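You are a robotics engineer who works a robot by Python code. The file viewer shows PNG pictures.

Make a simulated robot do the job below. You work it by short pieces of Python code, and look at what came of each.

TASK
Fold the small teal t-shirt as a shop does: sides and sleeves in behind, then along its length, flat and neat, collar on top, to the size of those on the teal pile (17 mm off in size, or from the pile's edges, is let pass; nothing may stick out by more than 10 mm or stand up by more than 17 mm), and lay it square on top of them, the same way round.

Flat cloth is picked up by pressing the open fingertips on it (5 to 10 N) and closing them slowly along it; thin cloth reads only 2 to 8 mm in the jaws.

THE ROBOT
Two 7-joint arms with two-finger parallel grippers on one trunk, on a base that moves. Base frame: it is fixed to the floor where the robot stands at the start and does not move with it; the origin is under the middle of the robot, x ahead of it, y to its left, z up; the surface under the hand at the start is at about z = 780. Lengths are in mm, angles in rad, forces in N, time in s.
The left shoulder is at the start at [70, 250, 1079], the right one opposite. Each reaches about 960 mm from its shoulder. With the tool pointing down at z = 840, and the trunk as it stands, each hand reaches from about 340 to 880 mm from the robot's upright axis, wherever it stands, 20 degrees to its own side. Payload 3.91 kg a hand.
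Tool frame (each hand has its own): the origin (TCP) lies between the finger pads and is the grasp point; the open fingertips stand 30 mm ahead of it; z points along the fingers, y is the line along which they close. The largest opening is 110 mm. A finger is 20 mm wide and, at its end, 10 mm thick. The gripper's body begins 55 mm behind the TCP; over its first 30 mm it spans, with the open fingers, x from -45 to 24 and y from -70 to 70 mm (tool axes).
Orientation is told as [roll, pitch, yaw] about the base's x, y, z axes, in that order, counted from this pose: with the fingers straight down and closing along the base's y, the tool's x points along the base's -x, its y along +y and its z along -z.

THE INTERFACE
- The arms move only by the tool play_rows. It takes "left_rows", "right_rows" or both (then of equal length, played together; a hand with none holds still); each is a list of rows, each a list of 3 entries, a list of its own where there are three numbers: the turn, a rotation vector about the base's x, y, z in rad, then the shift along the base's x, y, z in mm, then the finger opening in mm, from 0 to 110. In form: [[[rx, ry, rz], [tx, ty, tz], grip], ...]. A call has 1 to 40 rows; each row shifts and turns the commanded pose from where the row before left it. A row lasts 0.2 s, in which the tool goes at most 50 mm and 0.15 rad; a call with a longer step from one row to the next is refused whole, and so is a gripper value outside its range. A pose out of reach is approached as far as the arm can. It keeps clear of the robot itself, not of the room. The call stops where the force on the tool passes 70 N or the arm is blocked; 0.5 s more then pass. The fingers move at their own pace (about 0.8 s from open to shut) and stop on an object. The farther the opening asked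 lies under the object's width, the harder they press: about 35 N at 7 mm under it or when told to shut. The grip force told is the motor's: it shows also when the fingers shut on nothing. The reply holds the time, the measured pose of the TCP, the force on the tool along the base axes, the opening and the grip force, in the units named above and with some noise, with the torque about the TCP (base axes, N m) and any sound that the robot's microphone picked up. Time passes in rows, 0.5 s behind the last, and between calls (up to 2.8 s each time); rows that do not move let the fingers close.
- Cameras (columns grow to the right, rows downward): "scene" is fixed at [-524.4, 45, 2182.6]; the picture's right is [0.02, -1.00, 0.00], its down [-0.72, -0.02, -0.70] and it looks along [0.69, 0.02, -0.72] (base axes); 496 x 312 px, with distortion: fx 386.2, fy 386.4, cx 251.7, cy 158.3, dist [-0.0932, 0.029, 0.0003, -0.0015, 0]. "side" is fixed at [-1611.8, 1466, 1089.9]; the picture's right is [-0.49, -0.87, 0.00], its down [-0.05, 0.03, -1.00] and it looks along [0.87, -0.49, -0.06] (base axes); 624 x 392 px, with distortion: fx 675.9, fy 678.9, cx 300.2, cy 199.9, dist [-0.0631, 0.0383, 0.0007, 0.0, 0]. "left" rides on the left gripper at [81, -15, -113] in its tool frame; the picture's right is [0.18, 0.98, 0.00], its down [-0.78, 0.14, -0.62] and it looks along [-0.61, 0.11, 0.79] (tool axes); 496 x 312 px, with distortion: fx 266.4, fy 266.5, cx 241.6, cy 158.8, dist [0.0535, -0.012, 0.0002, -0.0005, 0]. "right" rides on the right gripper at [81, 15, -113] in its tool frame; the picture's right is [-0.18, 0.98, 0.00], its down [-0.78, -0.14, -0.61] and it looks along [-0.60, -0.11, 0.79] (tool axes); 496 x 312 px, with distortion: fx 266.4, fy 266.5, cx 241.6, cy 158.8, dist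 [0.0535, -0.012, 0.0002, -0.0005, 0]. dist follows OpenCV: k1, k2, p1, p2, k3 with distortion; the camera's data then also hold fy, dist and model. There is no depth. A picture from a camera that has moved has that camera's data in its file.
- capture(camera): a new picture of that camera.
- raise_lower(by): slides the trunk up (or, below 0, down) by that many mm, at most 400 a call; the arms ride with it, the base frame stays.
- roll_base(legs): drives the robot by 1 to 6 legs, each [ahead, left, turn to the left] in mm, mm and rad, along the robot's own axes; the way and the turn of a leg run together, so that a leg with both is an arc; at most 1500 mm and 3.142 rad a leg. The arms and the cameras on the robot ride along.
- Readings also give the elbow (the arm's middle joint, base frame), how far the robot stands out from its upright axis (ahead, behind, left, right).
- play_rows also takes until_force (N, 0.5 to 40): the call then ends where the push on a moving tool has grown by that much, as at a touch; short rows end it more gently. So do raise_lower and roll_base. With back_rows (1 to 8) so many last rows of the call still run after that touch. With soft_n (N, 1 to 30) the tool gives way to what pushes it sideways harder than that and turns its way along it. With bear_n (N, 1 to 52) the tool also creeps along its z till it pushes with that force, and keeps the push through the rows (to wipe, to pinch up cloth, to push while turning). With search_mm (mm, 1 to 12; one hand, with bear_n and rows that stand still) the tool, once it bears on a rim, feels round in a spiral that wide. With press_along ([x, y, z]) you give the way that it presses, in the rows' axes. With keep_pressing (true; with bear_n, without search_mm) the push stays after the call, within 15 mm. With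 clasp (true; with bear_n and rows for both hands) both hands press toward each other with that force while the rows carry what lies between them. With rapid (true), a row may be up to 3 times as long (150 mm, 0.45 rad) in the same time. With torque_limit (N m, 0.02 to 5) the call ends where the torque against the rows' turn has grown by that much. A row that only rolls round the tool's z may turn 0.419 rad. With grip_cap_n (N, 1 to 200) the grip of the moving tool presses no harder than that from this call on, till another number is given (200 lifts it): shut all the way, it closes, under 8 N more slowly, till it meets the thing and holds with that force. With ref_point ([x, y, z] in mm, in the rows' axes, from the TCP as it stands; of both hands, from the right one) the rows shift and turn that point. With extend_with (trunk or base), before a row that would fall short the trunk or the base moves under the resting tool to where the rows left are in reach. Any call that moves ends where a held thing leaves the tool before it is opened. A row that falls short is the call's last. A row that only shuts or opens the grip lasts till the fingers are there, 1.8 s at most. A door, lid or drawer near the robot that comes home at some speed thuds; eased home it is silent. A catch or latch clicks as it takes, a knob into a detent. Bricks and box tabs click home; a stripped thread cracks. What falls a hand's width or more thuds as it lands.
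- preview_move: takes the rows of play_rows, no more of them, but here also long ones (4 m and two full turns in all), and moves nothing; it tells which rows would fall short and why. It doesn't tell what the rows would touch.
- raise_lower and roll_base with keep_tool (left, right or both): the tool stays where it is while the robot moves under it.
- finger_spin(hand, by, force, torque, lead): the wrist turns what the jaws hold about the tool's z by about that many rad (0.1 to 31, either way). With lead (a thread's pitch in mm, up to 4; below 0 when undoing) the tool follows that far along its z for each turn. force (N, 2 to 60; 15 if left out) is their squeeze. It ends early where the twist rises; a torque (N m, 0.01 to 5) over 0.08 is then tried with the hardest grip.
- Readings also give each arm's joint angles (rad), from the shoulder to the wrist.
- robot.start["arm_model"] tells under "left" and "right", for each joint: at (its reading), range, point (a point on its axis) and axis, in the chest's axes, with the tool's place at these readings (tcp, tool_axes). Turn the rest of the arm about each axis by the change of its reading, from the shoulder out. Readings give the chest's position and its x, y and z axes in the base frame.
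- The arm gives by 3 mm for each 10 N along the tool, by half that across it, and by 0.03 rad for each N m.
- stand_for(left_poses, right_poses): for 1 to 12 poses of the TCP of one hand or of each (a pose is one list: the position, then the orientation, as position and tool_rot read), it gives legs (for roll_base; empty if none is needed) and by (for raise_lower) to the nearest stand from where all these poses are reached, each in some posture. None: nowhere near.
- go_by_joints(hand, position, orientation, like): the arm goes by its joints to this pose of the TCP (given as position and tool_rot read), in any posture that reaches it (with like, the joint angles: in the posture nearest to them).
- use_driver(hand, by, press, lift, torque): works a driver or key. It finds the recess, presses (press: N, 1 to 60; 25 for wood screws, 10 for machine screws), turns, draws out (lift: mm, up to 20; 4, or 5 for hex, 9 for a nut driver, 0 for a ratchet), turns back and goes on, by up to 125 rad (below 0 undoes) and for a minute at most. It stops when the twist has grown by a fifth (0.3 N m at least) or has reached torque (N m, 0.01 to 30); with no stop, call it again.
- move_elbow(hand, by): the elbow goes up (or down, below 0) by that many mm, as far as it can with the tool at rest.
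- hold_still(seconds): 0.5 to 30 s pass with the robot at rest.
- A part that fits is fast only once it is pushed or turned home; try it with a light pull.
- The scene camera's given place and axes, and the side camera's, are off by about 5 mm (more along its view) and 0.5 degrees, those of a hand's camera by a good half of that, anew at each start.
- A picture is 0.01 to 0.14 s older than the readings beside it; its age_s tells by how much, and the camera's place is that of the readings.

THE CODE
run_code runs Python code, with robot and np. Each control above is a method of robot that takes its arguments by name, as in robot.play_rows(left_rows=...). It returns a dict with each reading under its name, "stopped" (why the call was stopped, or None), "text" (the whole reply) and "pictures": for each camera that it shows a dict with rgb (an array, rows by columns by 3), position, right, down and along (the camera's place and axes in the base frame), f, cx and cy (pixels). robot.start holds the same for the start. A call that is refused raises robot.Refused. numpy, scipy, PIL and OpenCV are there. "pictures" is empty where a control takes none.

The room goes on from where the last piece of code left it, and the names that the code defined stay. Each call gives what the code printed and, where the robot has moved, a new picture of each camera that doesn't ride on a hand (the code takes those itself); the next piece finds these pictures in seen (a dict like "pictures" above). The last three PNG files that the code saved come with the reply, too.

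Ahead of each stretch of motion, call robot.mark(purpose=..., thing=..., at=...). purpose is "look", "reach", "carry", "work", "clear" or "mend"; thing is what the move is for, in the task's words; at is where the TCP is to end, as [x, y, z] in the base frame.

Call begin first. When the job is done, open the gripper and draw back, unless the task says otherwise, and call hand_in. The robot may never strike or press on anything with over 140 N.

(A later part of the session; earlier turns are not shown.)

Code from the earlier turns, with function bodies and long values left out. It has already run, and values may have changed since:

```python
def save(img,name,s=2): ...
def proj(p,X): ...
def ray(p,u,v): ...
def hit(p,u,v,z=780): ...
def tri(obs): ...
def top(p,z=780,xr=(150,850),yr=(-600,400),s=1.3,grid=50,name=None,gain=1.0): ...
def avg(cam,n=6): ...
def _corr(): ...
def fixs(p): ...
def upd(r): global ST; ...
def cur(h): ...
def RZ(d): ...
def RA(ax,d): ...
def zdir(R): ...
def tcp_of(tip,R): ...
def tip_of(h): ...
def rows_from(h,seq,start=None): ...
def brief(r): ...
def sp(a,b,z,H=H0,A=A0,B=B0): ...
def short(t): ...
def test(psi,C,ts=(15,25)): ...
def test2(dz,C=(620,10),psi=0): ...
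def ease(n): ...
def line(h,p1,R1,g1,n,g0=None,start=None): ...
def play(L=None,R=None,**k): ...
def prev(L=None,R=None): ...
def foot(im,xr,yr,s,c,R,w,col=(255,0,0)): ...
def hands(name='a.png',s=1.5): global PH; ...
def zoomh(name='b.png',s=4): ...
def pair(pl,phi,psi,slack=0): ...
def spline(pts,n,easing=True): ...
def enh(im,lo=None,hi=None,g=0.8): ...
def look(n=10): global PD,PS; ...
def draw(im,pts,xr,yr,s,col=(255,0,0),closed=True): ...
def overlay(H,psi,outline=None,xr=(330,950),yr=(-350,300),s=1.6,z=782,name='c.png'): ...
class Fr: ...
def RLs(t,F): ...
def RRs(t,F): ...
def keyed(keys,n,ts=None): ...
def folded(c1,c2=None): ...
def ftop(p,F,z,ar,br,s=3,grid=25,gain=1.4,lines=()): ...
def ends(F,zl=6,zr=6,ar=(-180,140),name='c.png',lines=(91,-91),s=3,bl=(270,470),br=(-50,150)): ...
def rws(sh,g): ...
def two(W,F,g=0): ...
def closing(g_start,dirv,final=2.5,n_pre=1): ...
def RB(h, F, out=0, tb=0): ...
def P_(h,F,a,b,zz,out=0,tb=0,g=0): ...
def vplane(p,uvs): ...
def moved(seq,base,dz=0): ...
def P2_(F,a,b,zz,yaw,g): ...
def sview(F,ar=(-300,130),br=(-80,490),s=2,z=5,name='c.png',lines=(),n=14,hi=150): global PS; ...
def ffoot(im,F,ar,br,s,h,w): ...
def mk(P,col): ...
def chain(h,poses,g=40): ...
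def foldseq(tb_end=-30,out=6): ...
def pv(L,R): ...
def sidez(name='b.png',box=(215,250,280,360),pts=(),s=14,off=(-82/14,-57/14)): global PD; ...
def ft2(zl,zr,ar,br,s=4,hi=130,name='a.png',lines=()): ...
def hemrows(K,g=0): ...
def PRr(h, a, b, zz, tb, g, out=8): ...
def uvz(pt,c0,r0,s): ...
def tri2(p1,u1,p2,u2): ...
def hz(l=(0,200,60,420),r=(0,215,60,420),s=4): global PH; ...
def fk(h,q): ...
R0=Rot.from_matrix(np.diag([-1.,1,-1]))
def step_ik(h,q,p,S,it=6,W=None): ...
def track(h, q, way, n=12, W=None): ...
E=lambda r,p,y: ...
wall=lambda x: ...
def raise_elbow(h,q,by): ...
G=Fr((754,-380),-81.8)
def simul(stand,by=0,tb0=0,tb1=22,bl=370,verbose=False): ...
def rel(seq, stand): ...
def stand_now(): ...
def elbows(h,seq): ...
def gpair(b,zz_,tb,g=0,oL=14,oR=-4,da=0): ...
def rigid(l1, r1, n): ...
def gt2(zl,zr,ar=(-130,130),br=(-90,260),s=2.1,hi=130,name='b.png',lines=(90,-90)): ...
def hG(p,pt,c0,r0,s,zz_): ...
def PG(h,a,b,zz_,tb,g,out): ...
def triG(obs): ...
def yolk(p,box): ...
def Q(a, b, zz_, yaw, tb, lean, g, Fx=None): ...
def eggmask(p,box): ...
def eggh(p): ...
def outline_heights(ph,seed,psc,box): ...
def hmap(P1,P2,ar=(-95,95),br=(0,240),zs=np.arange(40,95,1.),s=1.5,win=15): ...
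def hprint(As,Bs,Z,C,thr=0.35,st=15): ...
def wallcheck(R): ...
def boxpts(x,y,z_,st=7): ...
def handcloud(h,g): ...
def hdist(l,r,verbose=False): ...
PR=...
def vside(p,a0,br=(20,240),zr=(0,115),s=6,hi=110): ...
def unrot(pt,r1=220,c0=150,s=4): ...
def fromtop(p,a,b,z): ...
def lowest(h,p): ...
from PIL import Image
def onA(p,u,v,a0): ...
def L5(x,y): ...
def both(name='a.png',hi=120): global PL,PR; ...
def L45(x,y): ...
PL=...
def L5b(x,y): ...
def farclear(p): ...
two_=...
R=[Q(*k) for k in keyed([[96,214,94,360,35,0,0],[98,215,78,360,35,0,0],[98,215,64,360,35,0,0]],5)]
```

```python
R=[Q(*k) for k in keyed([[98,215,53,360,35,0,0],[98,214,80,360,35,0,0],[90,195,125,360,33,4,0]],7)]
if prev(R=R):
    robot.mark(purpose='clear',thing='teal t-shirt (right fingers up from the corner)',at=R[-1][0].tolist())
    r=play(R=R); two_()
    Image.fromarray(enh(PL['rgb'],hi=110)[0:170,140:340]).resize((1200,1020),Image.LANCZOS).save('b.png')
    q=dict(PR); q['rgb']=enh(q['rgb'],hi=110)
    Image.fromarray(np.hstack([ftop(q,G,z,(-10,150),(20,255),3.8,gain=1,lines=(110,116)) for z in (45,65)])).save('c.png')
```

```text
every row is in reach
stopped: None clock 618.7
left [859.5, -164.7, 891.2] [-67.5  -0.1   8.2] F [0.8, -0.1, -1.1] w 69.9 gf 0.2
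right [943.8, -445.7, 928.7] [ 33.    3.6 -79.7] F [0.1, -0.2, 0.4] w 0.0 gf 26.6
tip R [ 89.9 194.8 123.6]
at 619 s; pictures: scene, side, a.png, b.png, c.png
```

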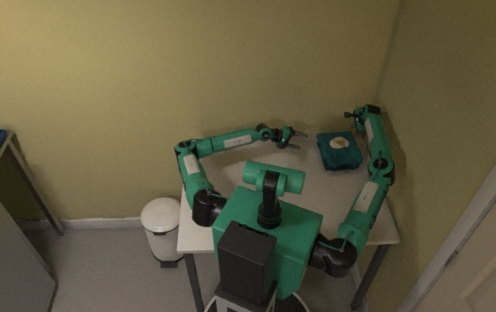

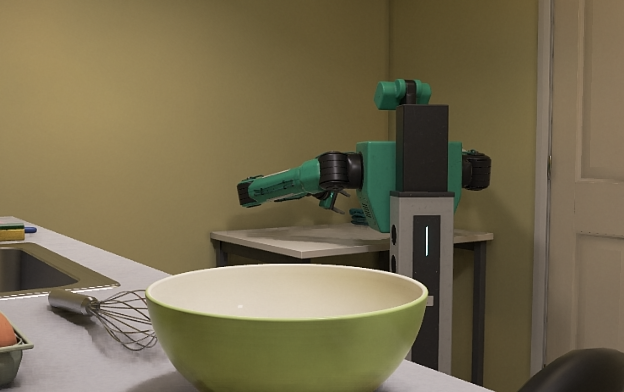

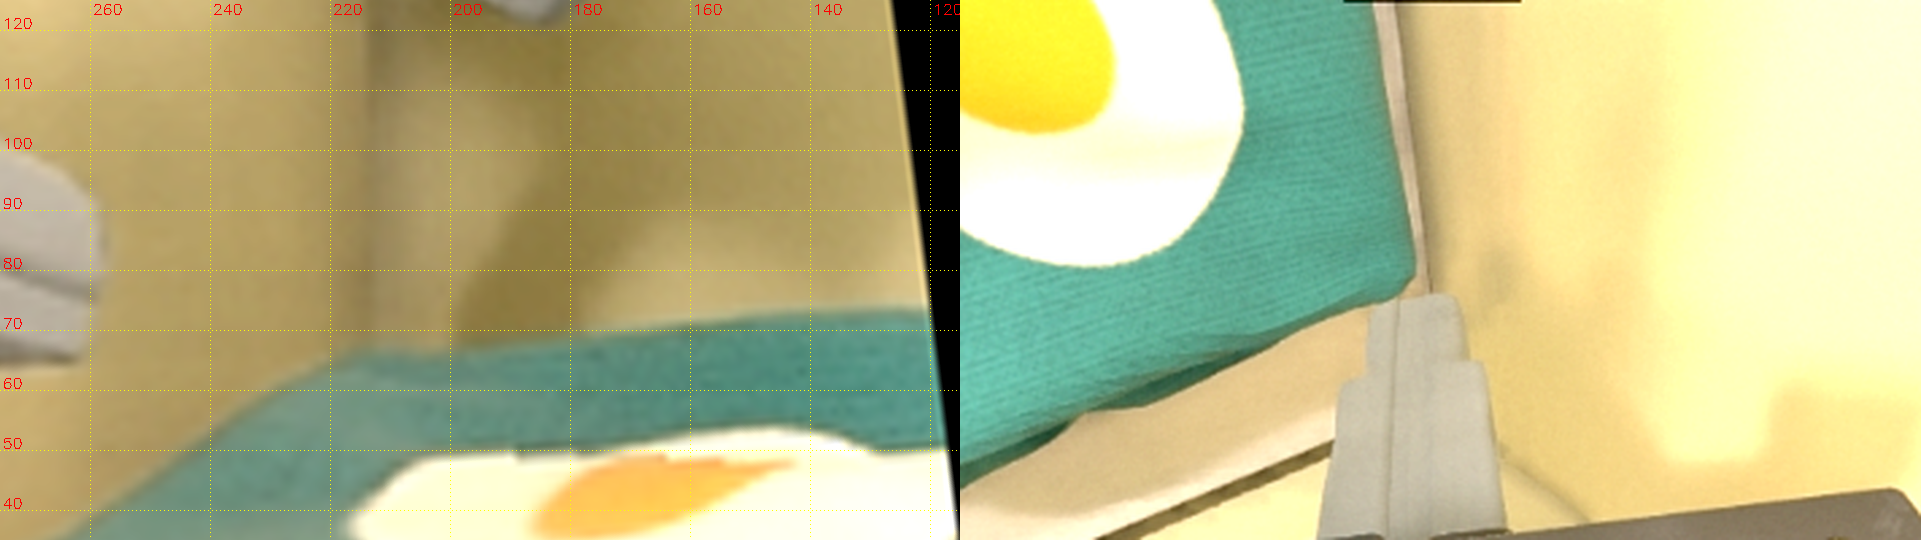

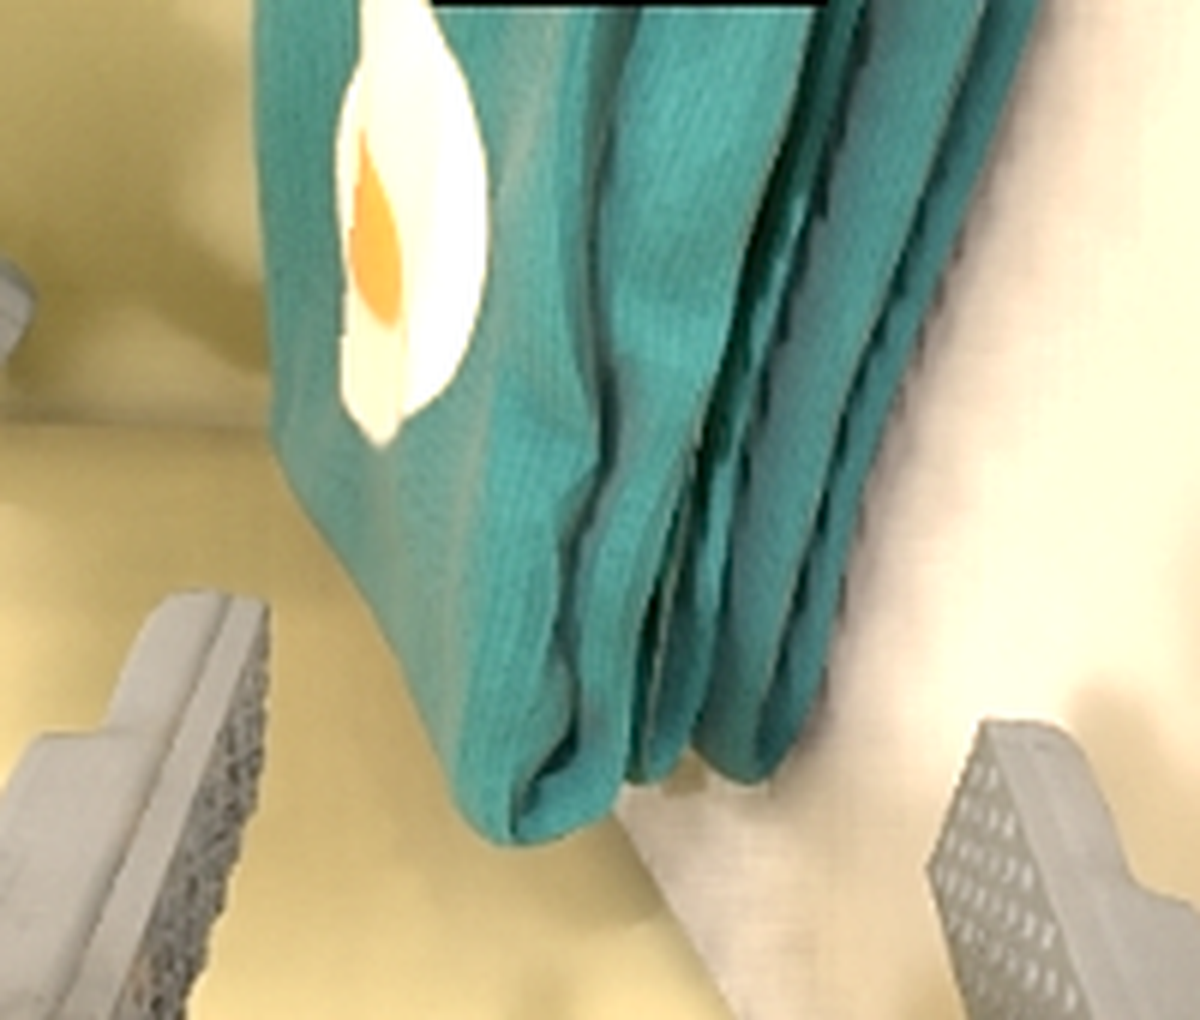

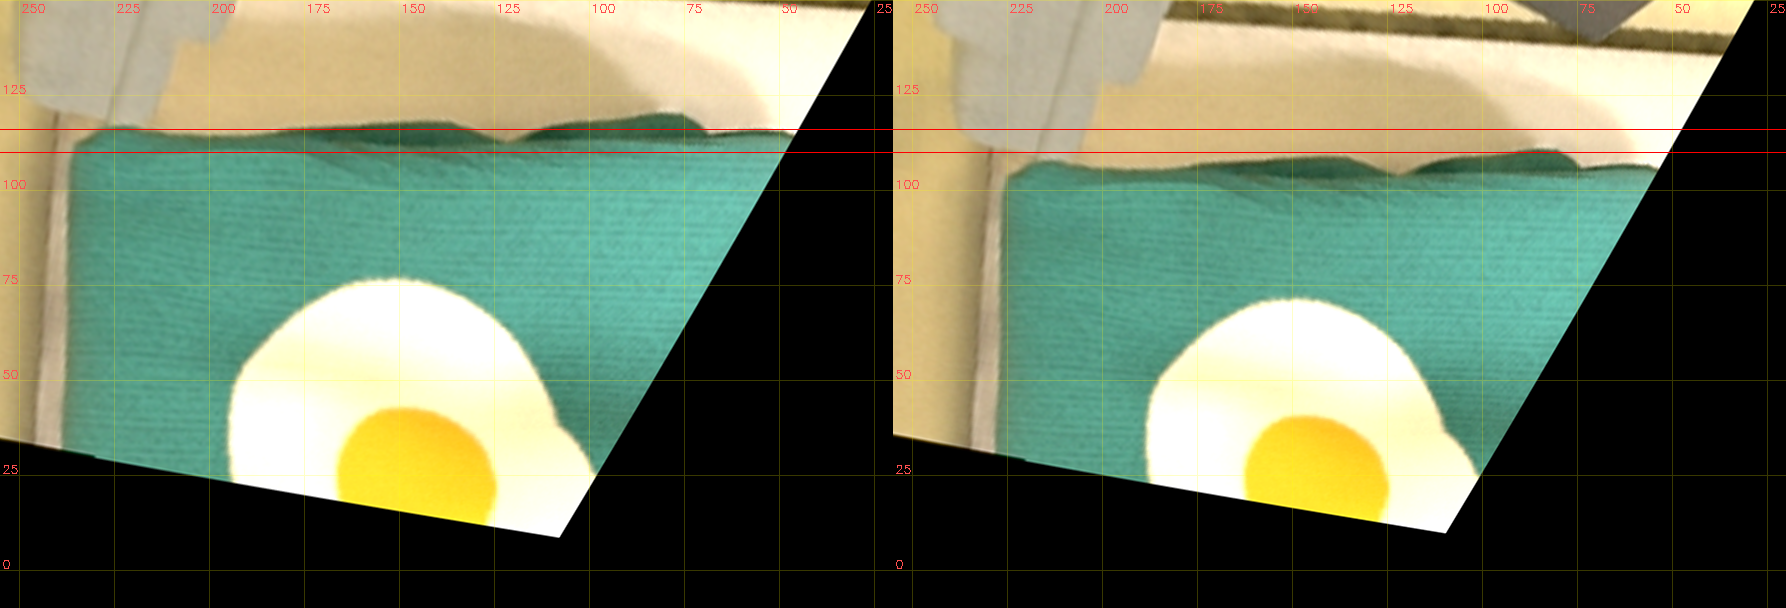

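```python
P3=PR
R=[Q(*k) for k in keyed([[90,195,125,360,33,4,0],[80,145,152,360,23,10,50],[68,92,172,360,13,16,90]],7)]
wallcheck(R)
if prev(R=R):
    robot.mark(purpose='clear',thing='teal t-shirt (right hand opens and draws back)',at=R[-1][0].tolist())
    r=play(R=R); P4=avg('right',10)
    print(G.ab(P3['position']),G.ab(P4['position']))
    ims=[]
    for z in (45,65):
        row=[]
        for P in (P3,P4):
            q=dict(P); q['rgb']=enh(q['rgb'],hi=100); row.append(ftop(q,G,z,(60,135),(10,245),4,grid=10,gain=1,lines=(110,116)))
        ims.append(np.hstack(row))
    Image.fromarray(np.vstack(ims)).save('b.png')
    Image.fromarray(enh(P4['rgb'],hi=100)[0:180,90:400]).resize((1550,900),Image.LANCZOS).save('a.png')
```

```text
elbow clear 51 cam clear 153 wrist clear 17 err 0.0
every row is in reach
stopped: None clock 621.1
left [859.2, -164.7, 891.5] [-67.5  -0.1   8.1] F [0.6, 0.0, -1.3] w 69.9 gf 0.1
right [849.9, -443.2, 979.4] [ 13.6  15.4 -77.7] F [0.1, 0.0, 0.4] w 90.3 gf 0.0
[ 20.7 126.2 256.4] [ 30.   69.9 329.9]
at 621 s; pictures: scene, side, b.png, a.png
```

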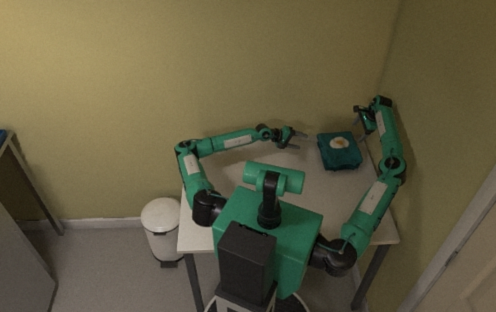

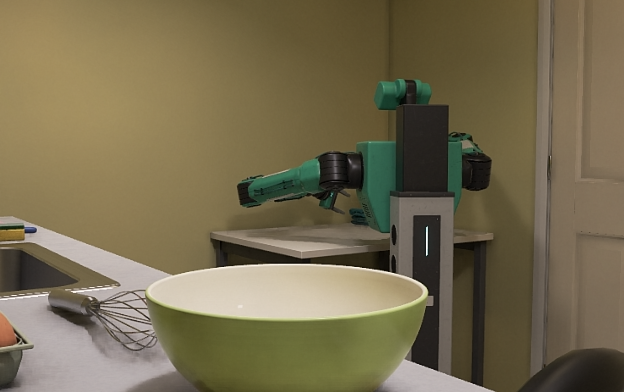

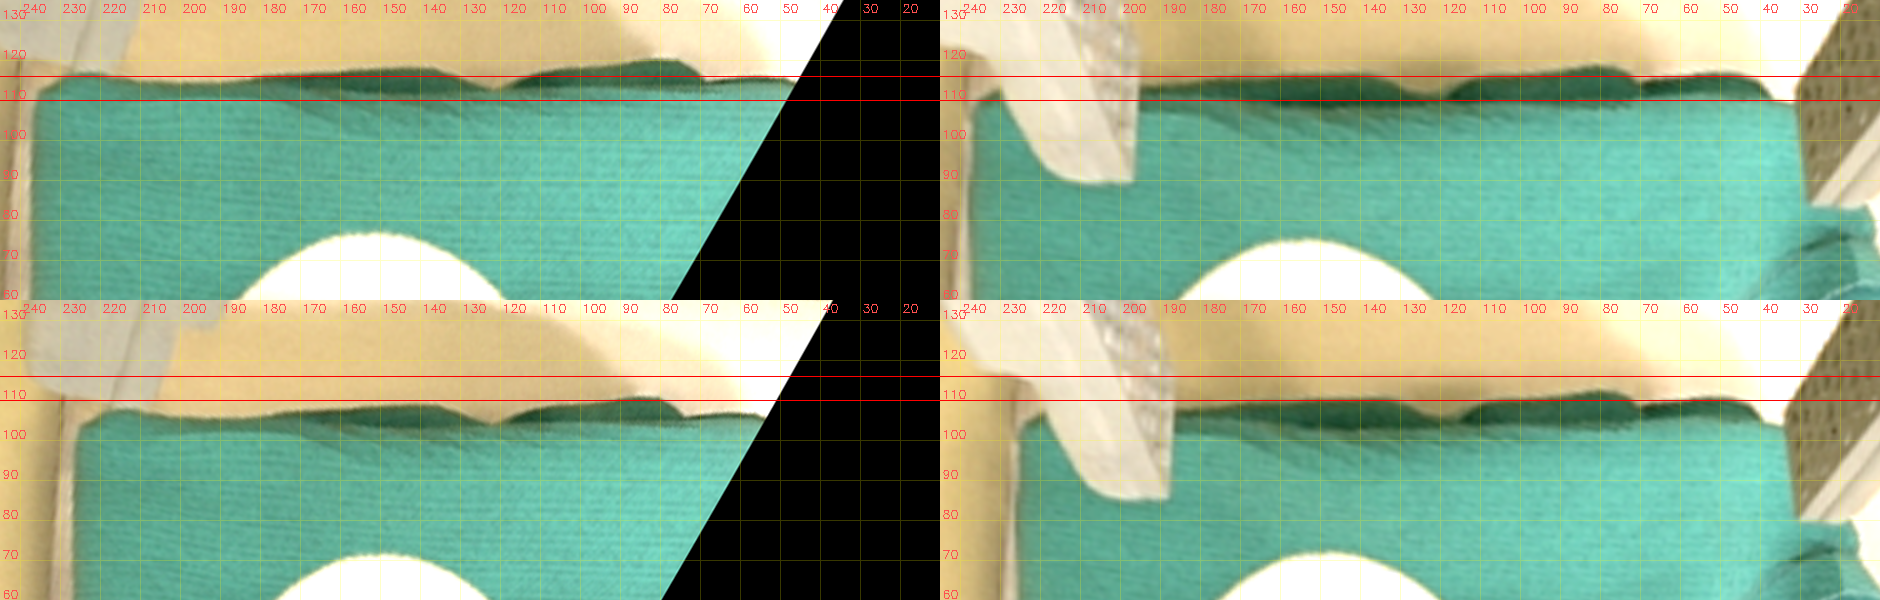

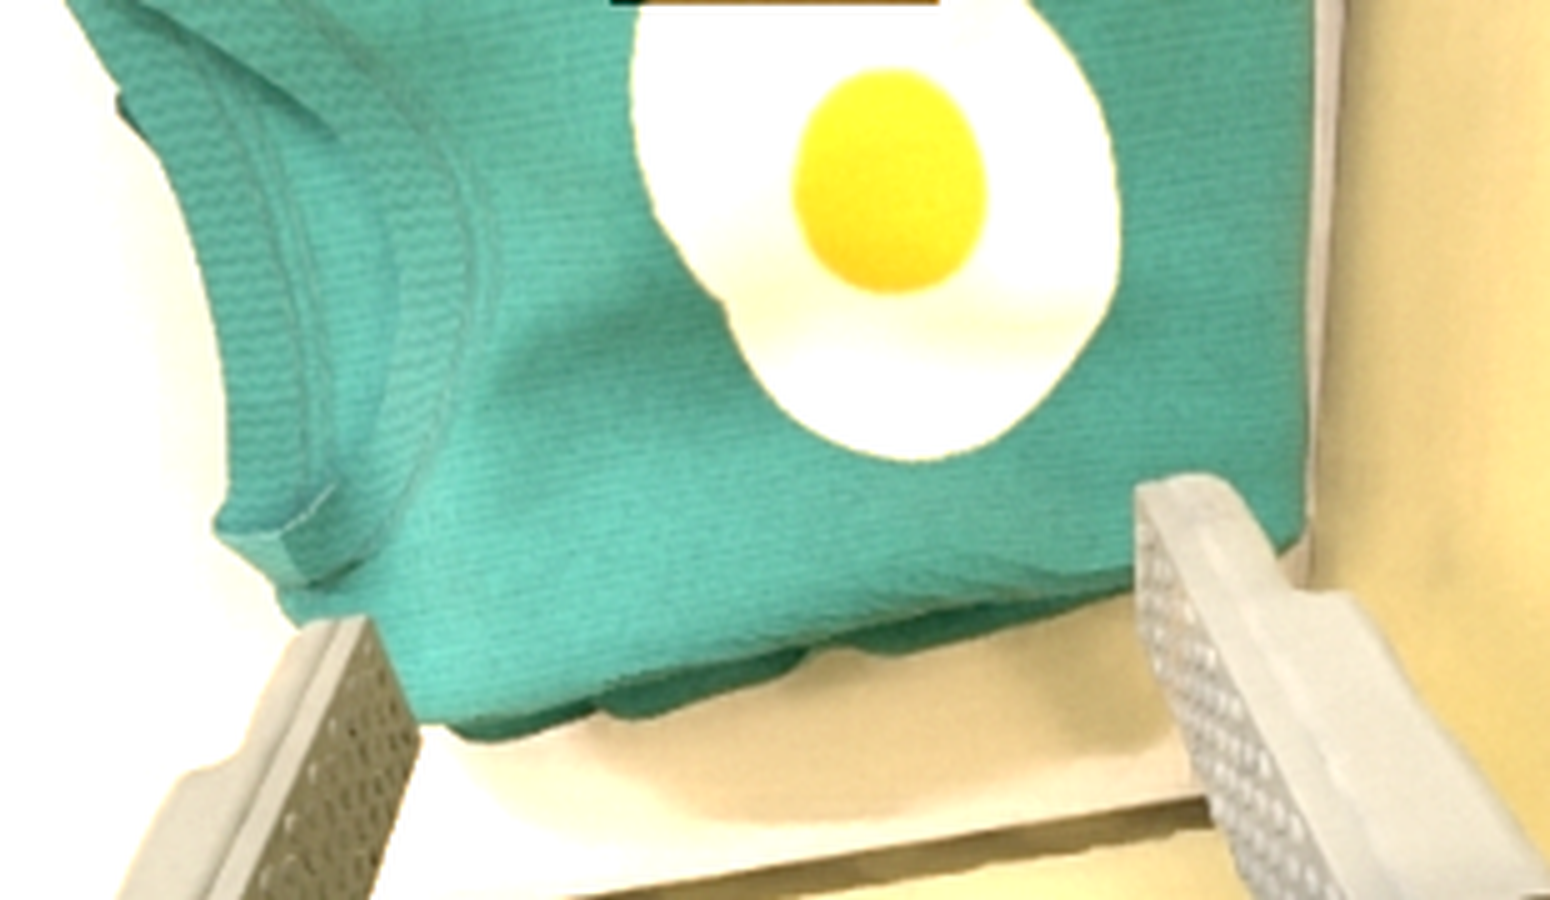

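```python
for tb in (6,10,14):
    R=[Q(*k) for k in keyed([[68,92,172,360,13,16,90],[118,88,115,360,tb,4,20],[133,87,70,360,tb,0,0],[133,87,44,360,tb,0,0]],10,ts=[0,.45,.78,1])]
    R2=[Q(*k) for k in keyed([[133,87,44,360,tb,0,0],[122,87,45,360,tb,2,0],[112,87,47,360,tb,5,0]],6)]
    print(tb); wallcheck(R+R2); prev(R=R+R2)
    def amax(p): return max(float(np.array([G.ab(x) for x in (p[0]+(p[1]*R0).apply(v))])[:,0].max()) for v in handcloud('right',p[2]).values())
    print(round(max(amax(p) for p in R)), [round(lowest('right',p)) for p in R[-4:]+R2])
print(G.ab(np.array([870,wall(870),780])))
```

```text
6
elbow clear 57 cam clear 132 wrist clear 14 err 0.0
every row is in reach
195 [73, 59, 49, 42, 42, 43, 43, 43, 44, 44]
10
elbow clear 44 cam clear 131 wrist clear 13 err 0.0
every row is in reach
195 [71, 58, 48, 41, 41, 42, 42, 42, 43, 43]
14
elbow clear 25 cam clear 131 wrist clear 12 err 0.0
every row is in reach
195 [70, 57, 47, 40, 40, 40, 41, 41, 42, 42]
[204.6  87.7   0. ]
at 621 s; pictures: scene, side
```

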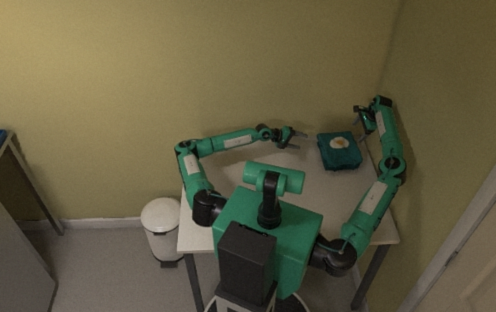

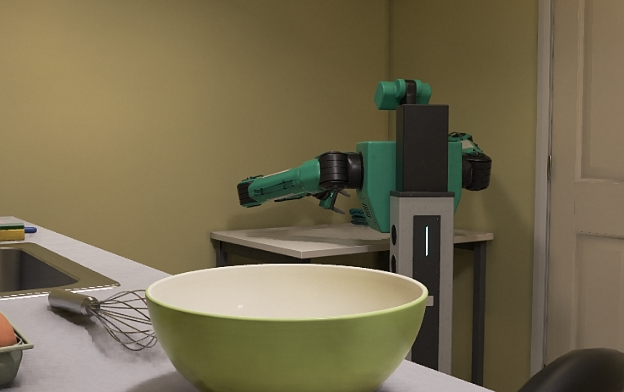

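```python
R=[Q(*k) for k in keyed([[68,92,172,360,13,16,90],[118,88,115,360,7,3,20],[132,87,70,360,6,-1,0],[132,87,44.5,360,6,-1,0]],10,ts=[0,.45,.78,1])]
wallcheck(R)
if prev(R=R):
    robot.mark(purpose='reach',thing='teal t-shirt (right hem corner)',at=R[-1][0].tolist())
    r=play(R=R)
    def two2(name='a.png'):
        global PL,PR
        PL=avg('left',8);PR=avg('right',8)
        a=vside(PL,100,br=(115,275),zr=(35,125),s=6)
        q=dict(PR); q['rgb']=enh(q['rgb'],hi=100)
        b=np.array(Image.fromarray(q['rgb'][0:200,70:426]).resize((961,540),Image.LANCZOS))
        h=min(a.shape[0],b.shape[0]); Image.fromarray(np.hstack([a[:h],b[:h]])).save(name)
        print('tip R',G.ab(tip_of('right')))
    two2()
```

```text
elbow clear 54 cam clear 136 wrist clear 17 err 0.0
every row is in reach
stopped: None clock 623.5
left [859.3, -164.7, 891.5] [-67.5  -0.1   8.2] F [0.7, 0.3, -1.1] w 69.9 gf 0.0
right [856.0, -498.6, 854.9] [  5.7  -0.9 -82. ] F [0.0, -0.1, 0.5] w 0.0 gf 27.0
tip R [132.4  87.   45.1]
at 623 s; pictures: scene, side, a.png
```

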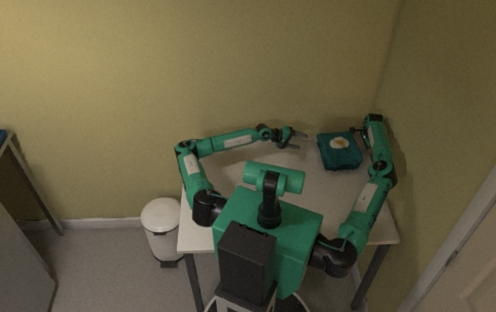

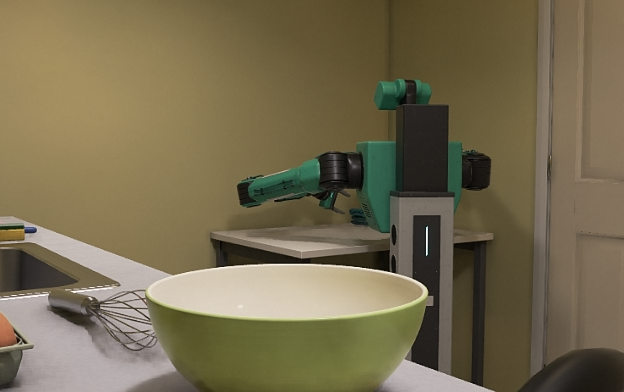

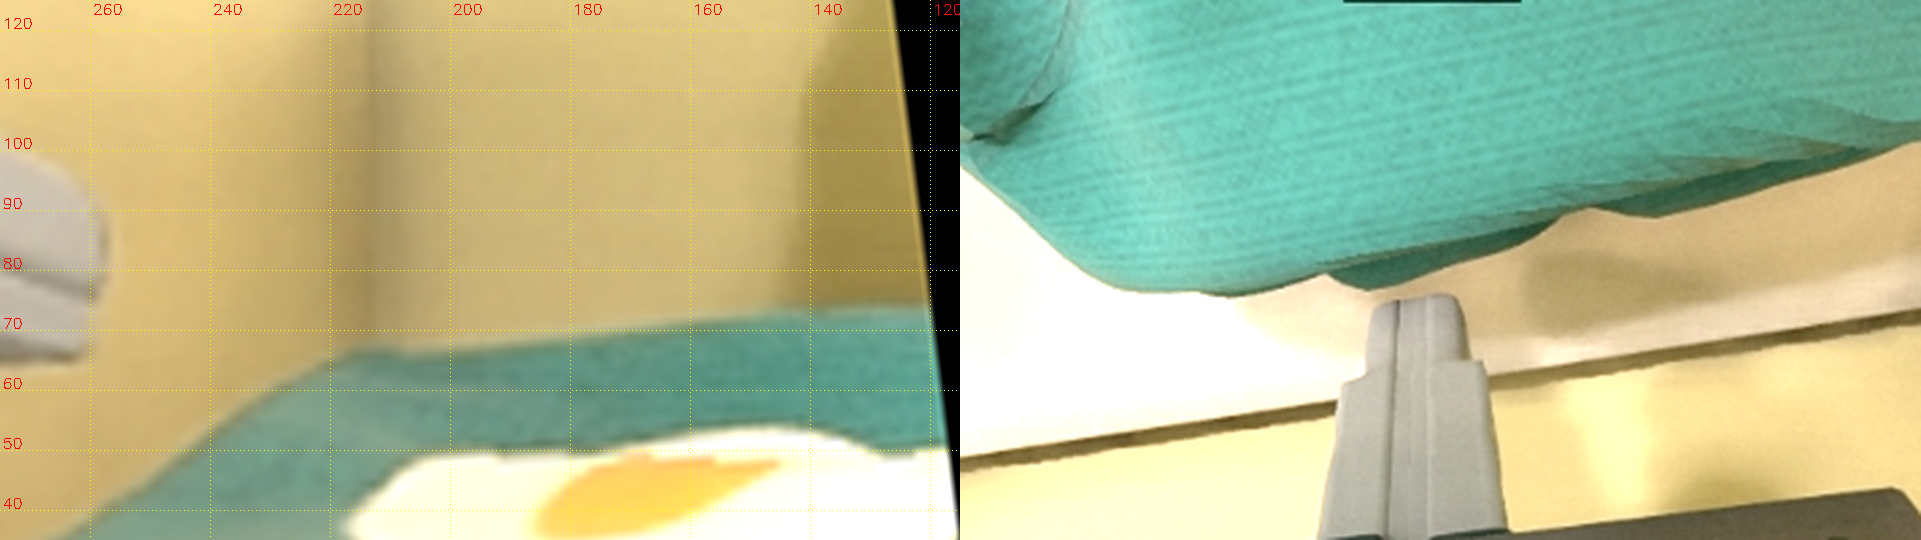

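```python
P5=PR
for nm,u5,u4 in [('corner',(221.5,107.0),(216.6,143.2)),('bump2',(327,80),(268.5,130.7)),('notch',(302,76.7),(256,129))]:
    X,e=tri([(P5,*u5),(P4,*u4)]); print(nm,G.ab(X),e)
print(G.ab(P5['position']))
ims=[]
for z in (45,55,65):
    row=[]
    for P in (P5,P4):
        q=dict(P); q['rgb']=enh(q['rgb'],hi=100); row.append(ftop(q,G,z,(85,135),(25,165),6,grid=10,gain=1,lines=(110,116)))
    ims.append(np.hstack(row))
Image.fromarray(np.vstack(ims)).save('b.png')
```

```text
corner [113.9  77.5  58.9] [array([-0.8, -0.3]), array([0.4, 0.1])]
bump2 [113.  134.8  56.5] [array([ 0.4, -0.3]), array([-0.2,  0.2])]
notch [107.7 121.3  58. ] [array([ 0.1, -0.1]), array([-0.,  0.])]
[ 50.2  87.4 187.2]
at 623 s; pictures: b.png
```

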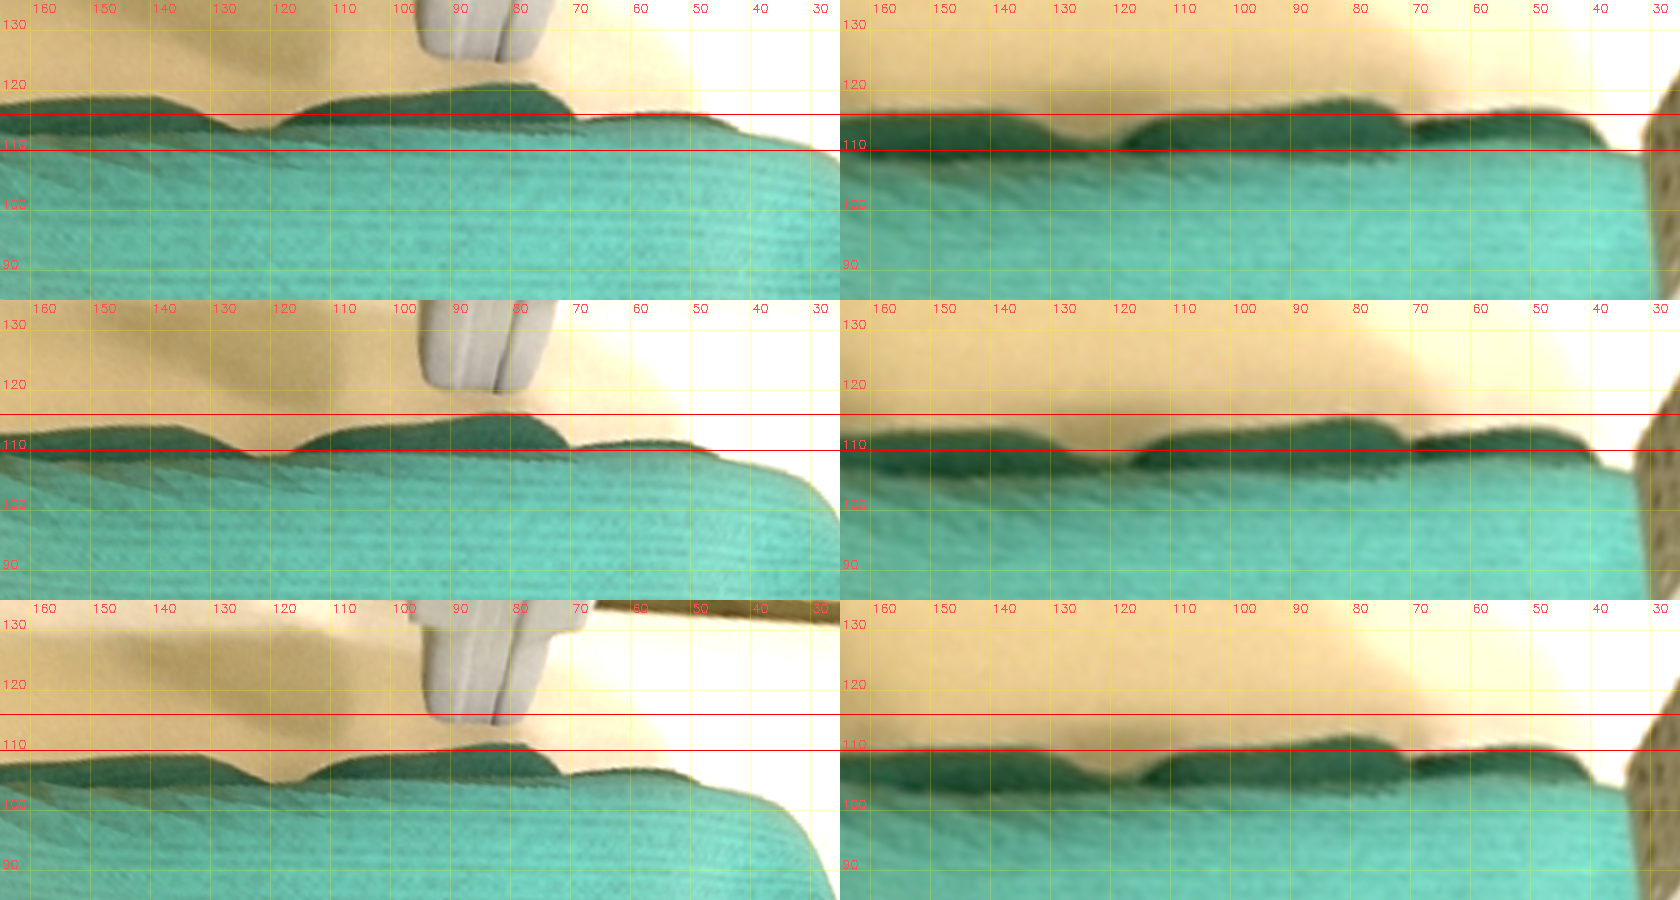

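```python
R=[Q(*k) for k in keyed([[132,87,44.5,360,6,-1,0],[127,87,53.5,360,6,0,0],[121,87,52,360,6,1,0],[112,87,44.5,360,6,3,0]],9)]
wallcheck(R)
if prev(R=R):
    robot.mark(purpose='work',thing='teal t-shirt (tuck the right hem corner in)',at=R[-1][0].tolist())
    r=play(R=R); two2()
```

```text
elbow clear 65 cam clear 136 wrist clear 19 err 0.0
every row is in reach
stopped: None clock 625.7
left [859.2, -164.6, 891.5] [-67.5  -0.1   8.1] F [0.5, 0.1, -1.2] w 69.9 gf 0.0
right [852.9, -479.5, 853.8] [  6.2   2.6 -81.5] F [0.0, -0.1, 0.5] w 0.0 gf 27.5
tip R [111.2  86.9  44. ]
at 626 s; pictures: scene, side, a.png
```

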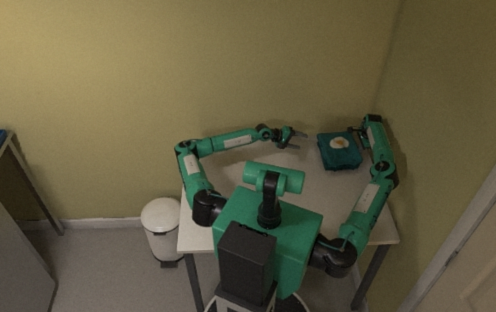

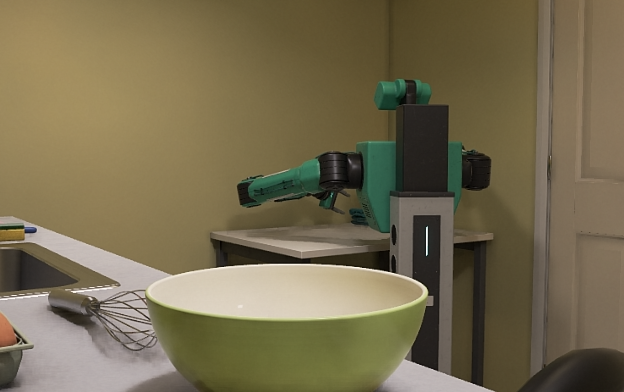

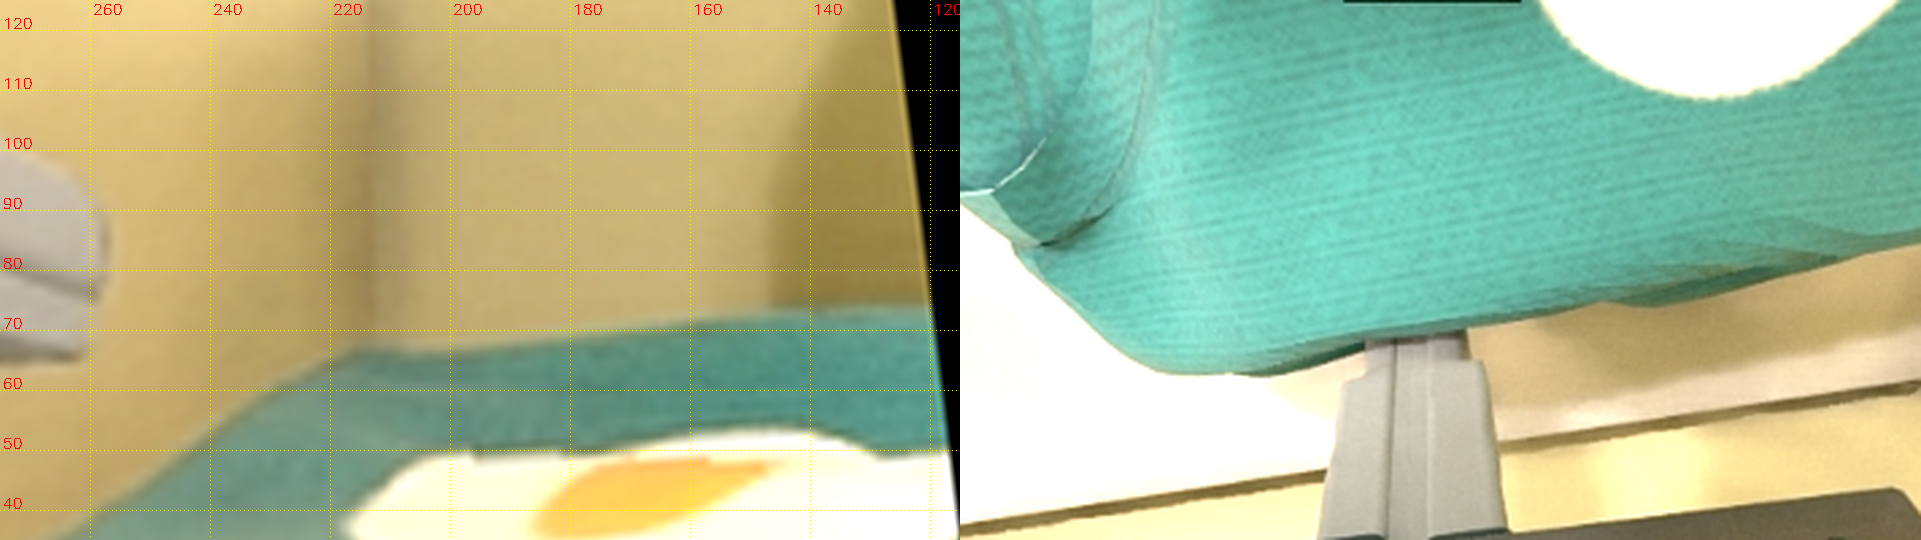

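```python
R=[Q(*k) for k in keyed([[112,87,44.5,360,6,3,0],[122,87,45,360,6,1,0],[131,87,52,360,6,0,0],[126,88,100,360,7,2,10],[68,92,172,360,13,16,90]],14,ts=[0,.22,.4,.62,1])]
wallcheck(R)
if prev(R=R):
    robot.mark(purpose='clear',thing='teal t-shirt (right hand opens and draws back)',at=R[-1][0].tolist())
    r=play(R=R); P6=avg('right',10); PL=avg('left',8)
    ims=[]
    for z in (45,65):
        row=[]
        for P in (P4,P6):
            q=dict(P); q['rgb']=enh(q['rgb'],hi=100); row.append(ftop(q,G,z,(60,135),(10,245),4,grid=10,gain=1,lines=(110,116)))
        ims.append(np.hstack(row))
    Image.fromarray(np.vstack(ims)).save('b.png')
    a=np.array(Image.fromarray(enh(P6['rgb'],hi=100)[0:180,90:400]).resize((1240,720),Image.LANCZOS))
    b=np.array(Image.fromarray(enh(PL['rgb'],hi=110)[0:160,160:320]).resize((720,720),Image.LANCZOS))
    Image.fromarray(np.hstack([a,b])).save('a.png')
```

```text
elbow clear 51 cam clear 134 wrist clear 13 err 0.0
every row is in reach
stopped: None clock 629.0
left [859.3, -164.6, 891.4] [-67.5  -0.1   8.2] F [0.6, 0.3, -0.9] w 69.9 gf 0.1
right [848.9, -443.3, 980.4] [ 13.6  15.7 -78.2] F [0.0, -0.2, 0.3] w 90.3 gf 0.1
at 629 s; pictures: scene, side, b.png, a.png
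```

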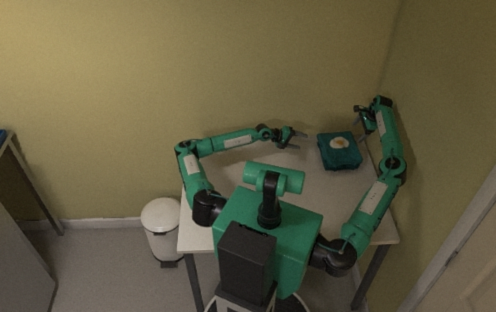

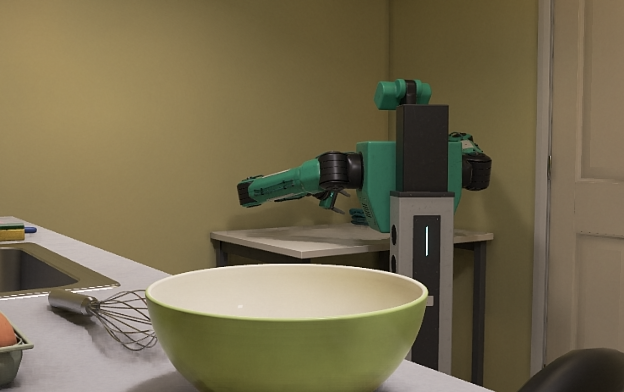

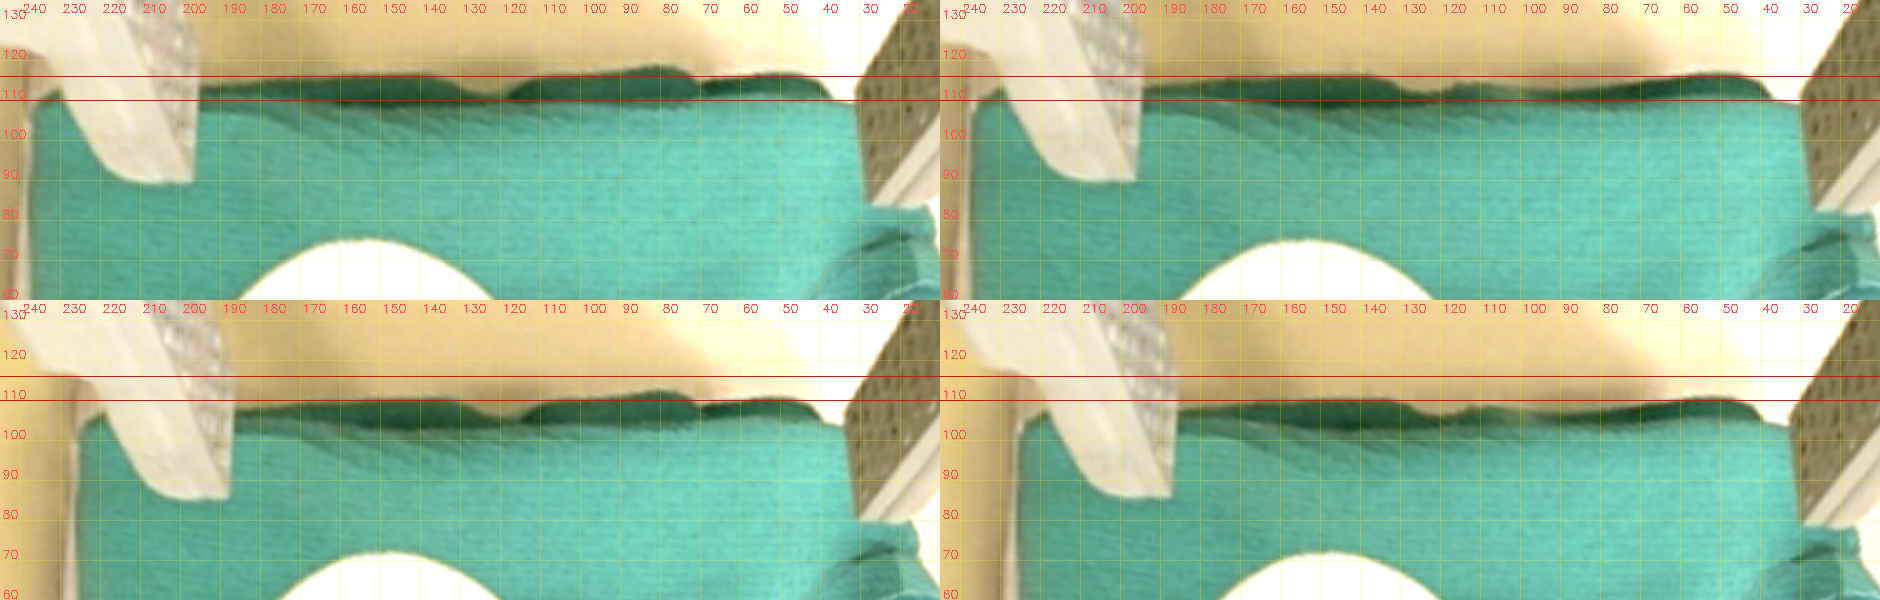

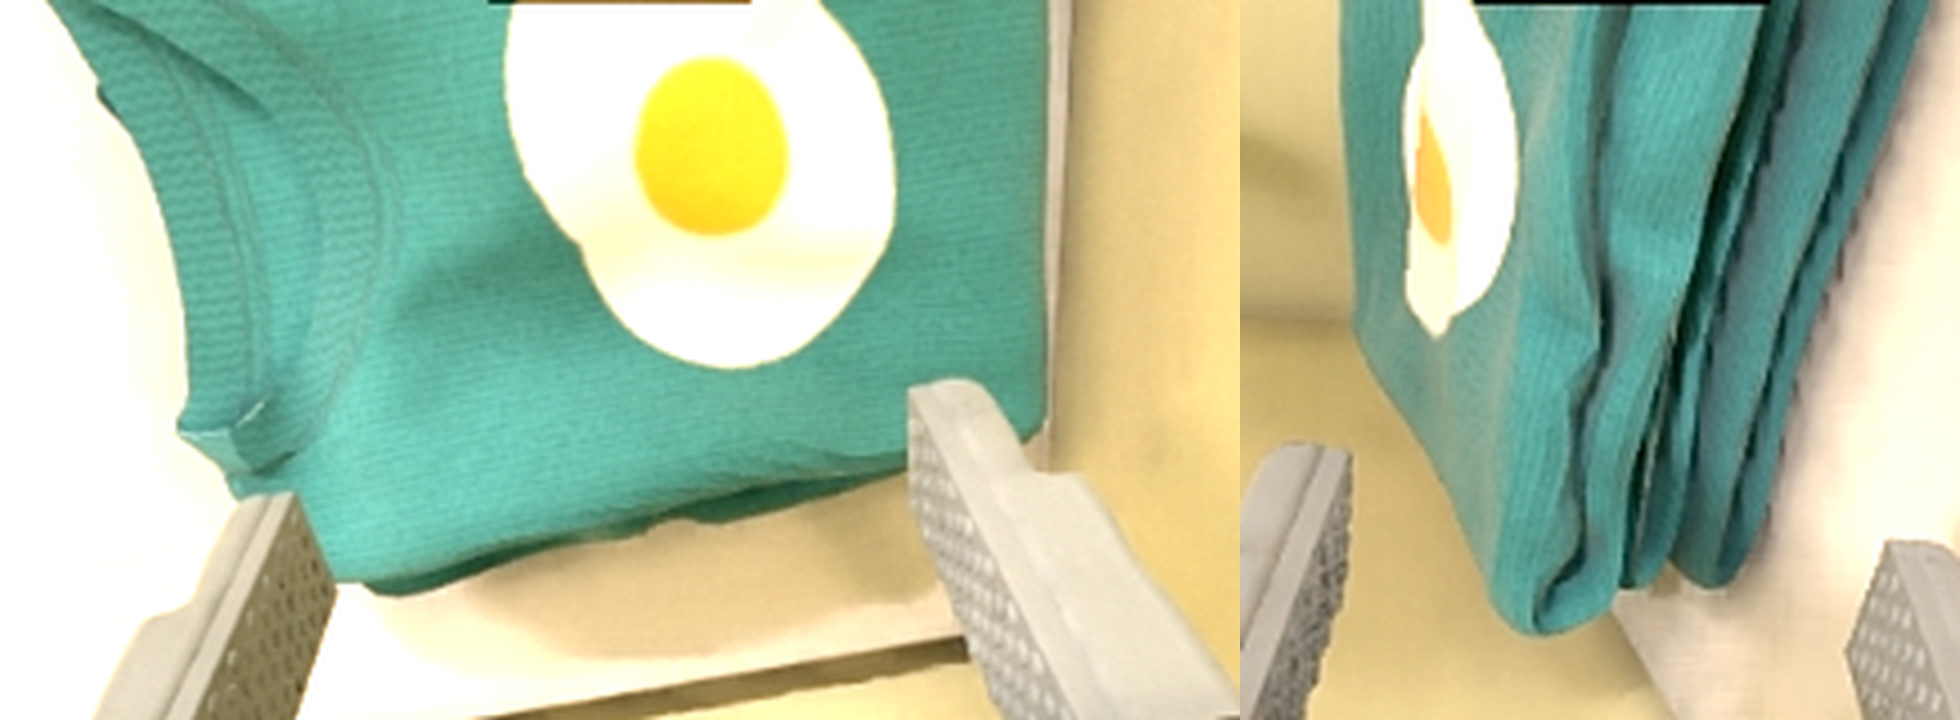

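```python
for tb in (18,22,26):
    R=[Q(*k) for k in keyed([[68,92,172,360,13,16,90],[116,138,118,360,tb,3,20],[129,152,75,360,tb,0,0],[127,152,55,360,tb,0,0],[120,152,53,360,tb,1,0],[111,152,46.5,360,tb,3,0]],17,ts=[0,.27,.48,.64,.78,1])]
    print(tb); wallcheck(R); prev(R=R); print(round(max(amax(p) for p in R)), [round(lowest('right',p)) for p in R[-9:]])
print(G.ab(np.array([935,wall(935),780])))
```

```text
18
elbow clear 54 cam clear 139 wrist clear 18 err 0.1
every row is in reach
194 [61, 51, 49, 48, 47, 45, 44, 42, 41]
22
elbow clear 49 cam clear 138 wrist clear 18 err 0.0
every row is in reach
194 [60, 50, 48, 47, 46, 44, 43, 41, 40]
26
elbow clear 33 cam clear 137 wrist clear 17 err 0.0
every row is in reach
194 [59, 49, 47, 46, 45, 43, 42, 40, 39]
[209.4 152.7   0. ]
at 629 s; pictures: scene, side
```

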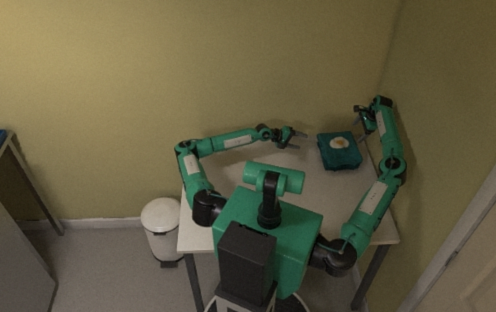

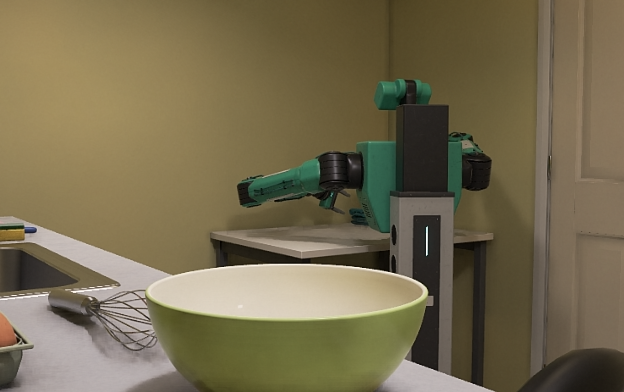

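```python
tb=19
R=[Q(*k) for k in keyed([[68,92,172,360,13,16,90],[116,138,118,360,tb,3,20],[130,151,76,360,tb,0,0],[129,151,54.5,360,tb,0,0]],10,ts=[0,.45,.78,1])]
R2=[Q(*k) for k in keyed([[129,151,54.5,360,tb,0,0],[121,151,53,360,tb,1,0],[112,151,46,360,tb,3,0]],7)]
if prev(R=R+R2):
    robot.mark(purpose='work',thing='teal t-shirt (tuck the right under-edge in)',at=R2[-1][0].tolist())
    r=play(R=R+R2); two2()
```

```text
every row is in reach
stopped: None clock 633.4
left [859.2, -164.6, 891.6] [-67.5  -0.1   8.1] F [0.9, 0.0, -1.1] w 69.9 gf 0.1
right [910.3, -472.7, 854.2] [ 18.9   2.9 -80.7] F [0.3, -0.1, 0.4] w 0.0 gf 26.6
tip R [112.4 151.1  45.8]
at 633 s; pictures: scene, side, a.png
```

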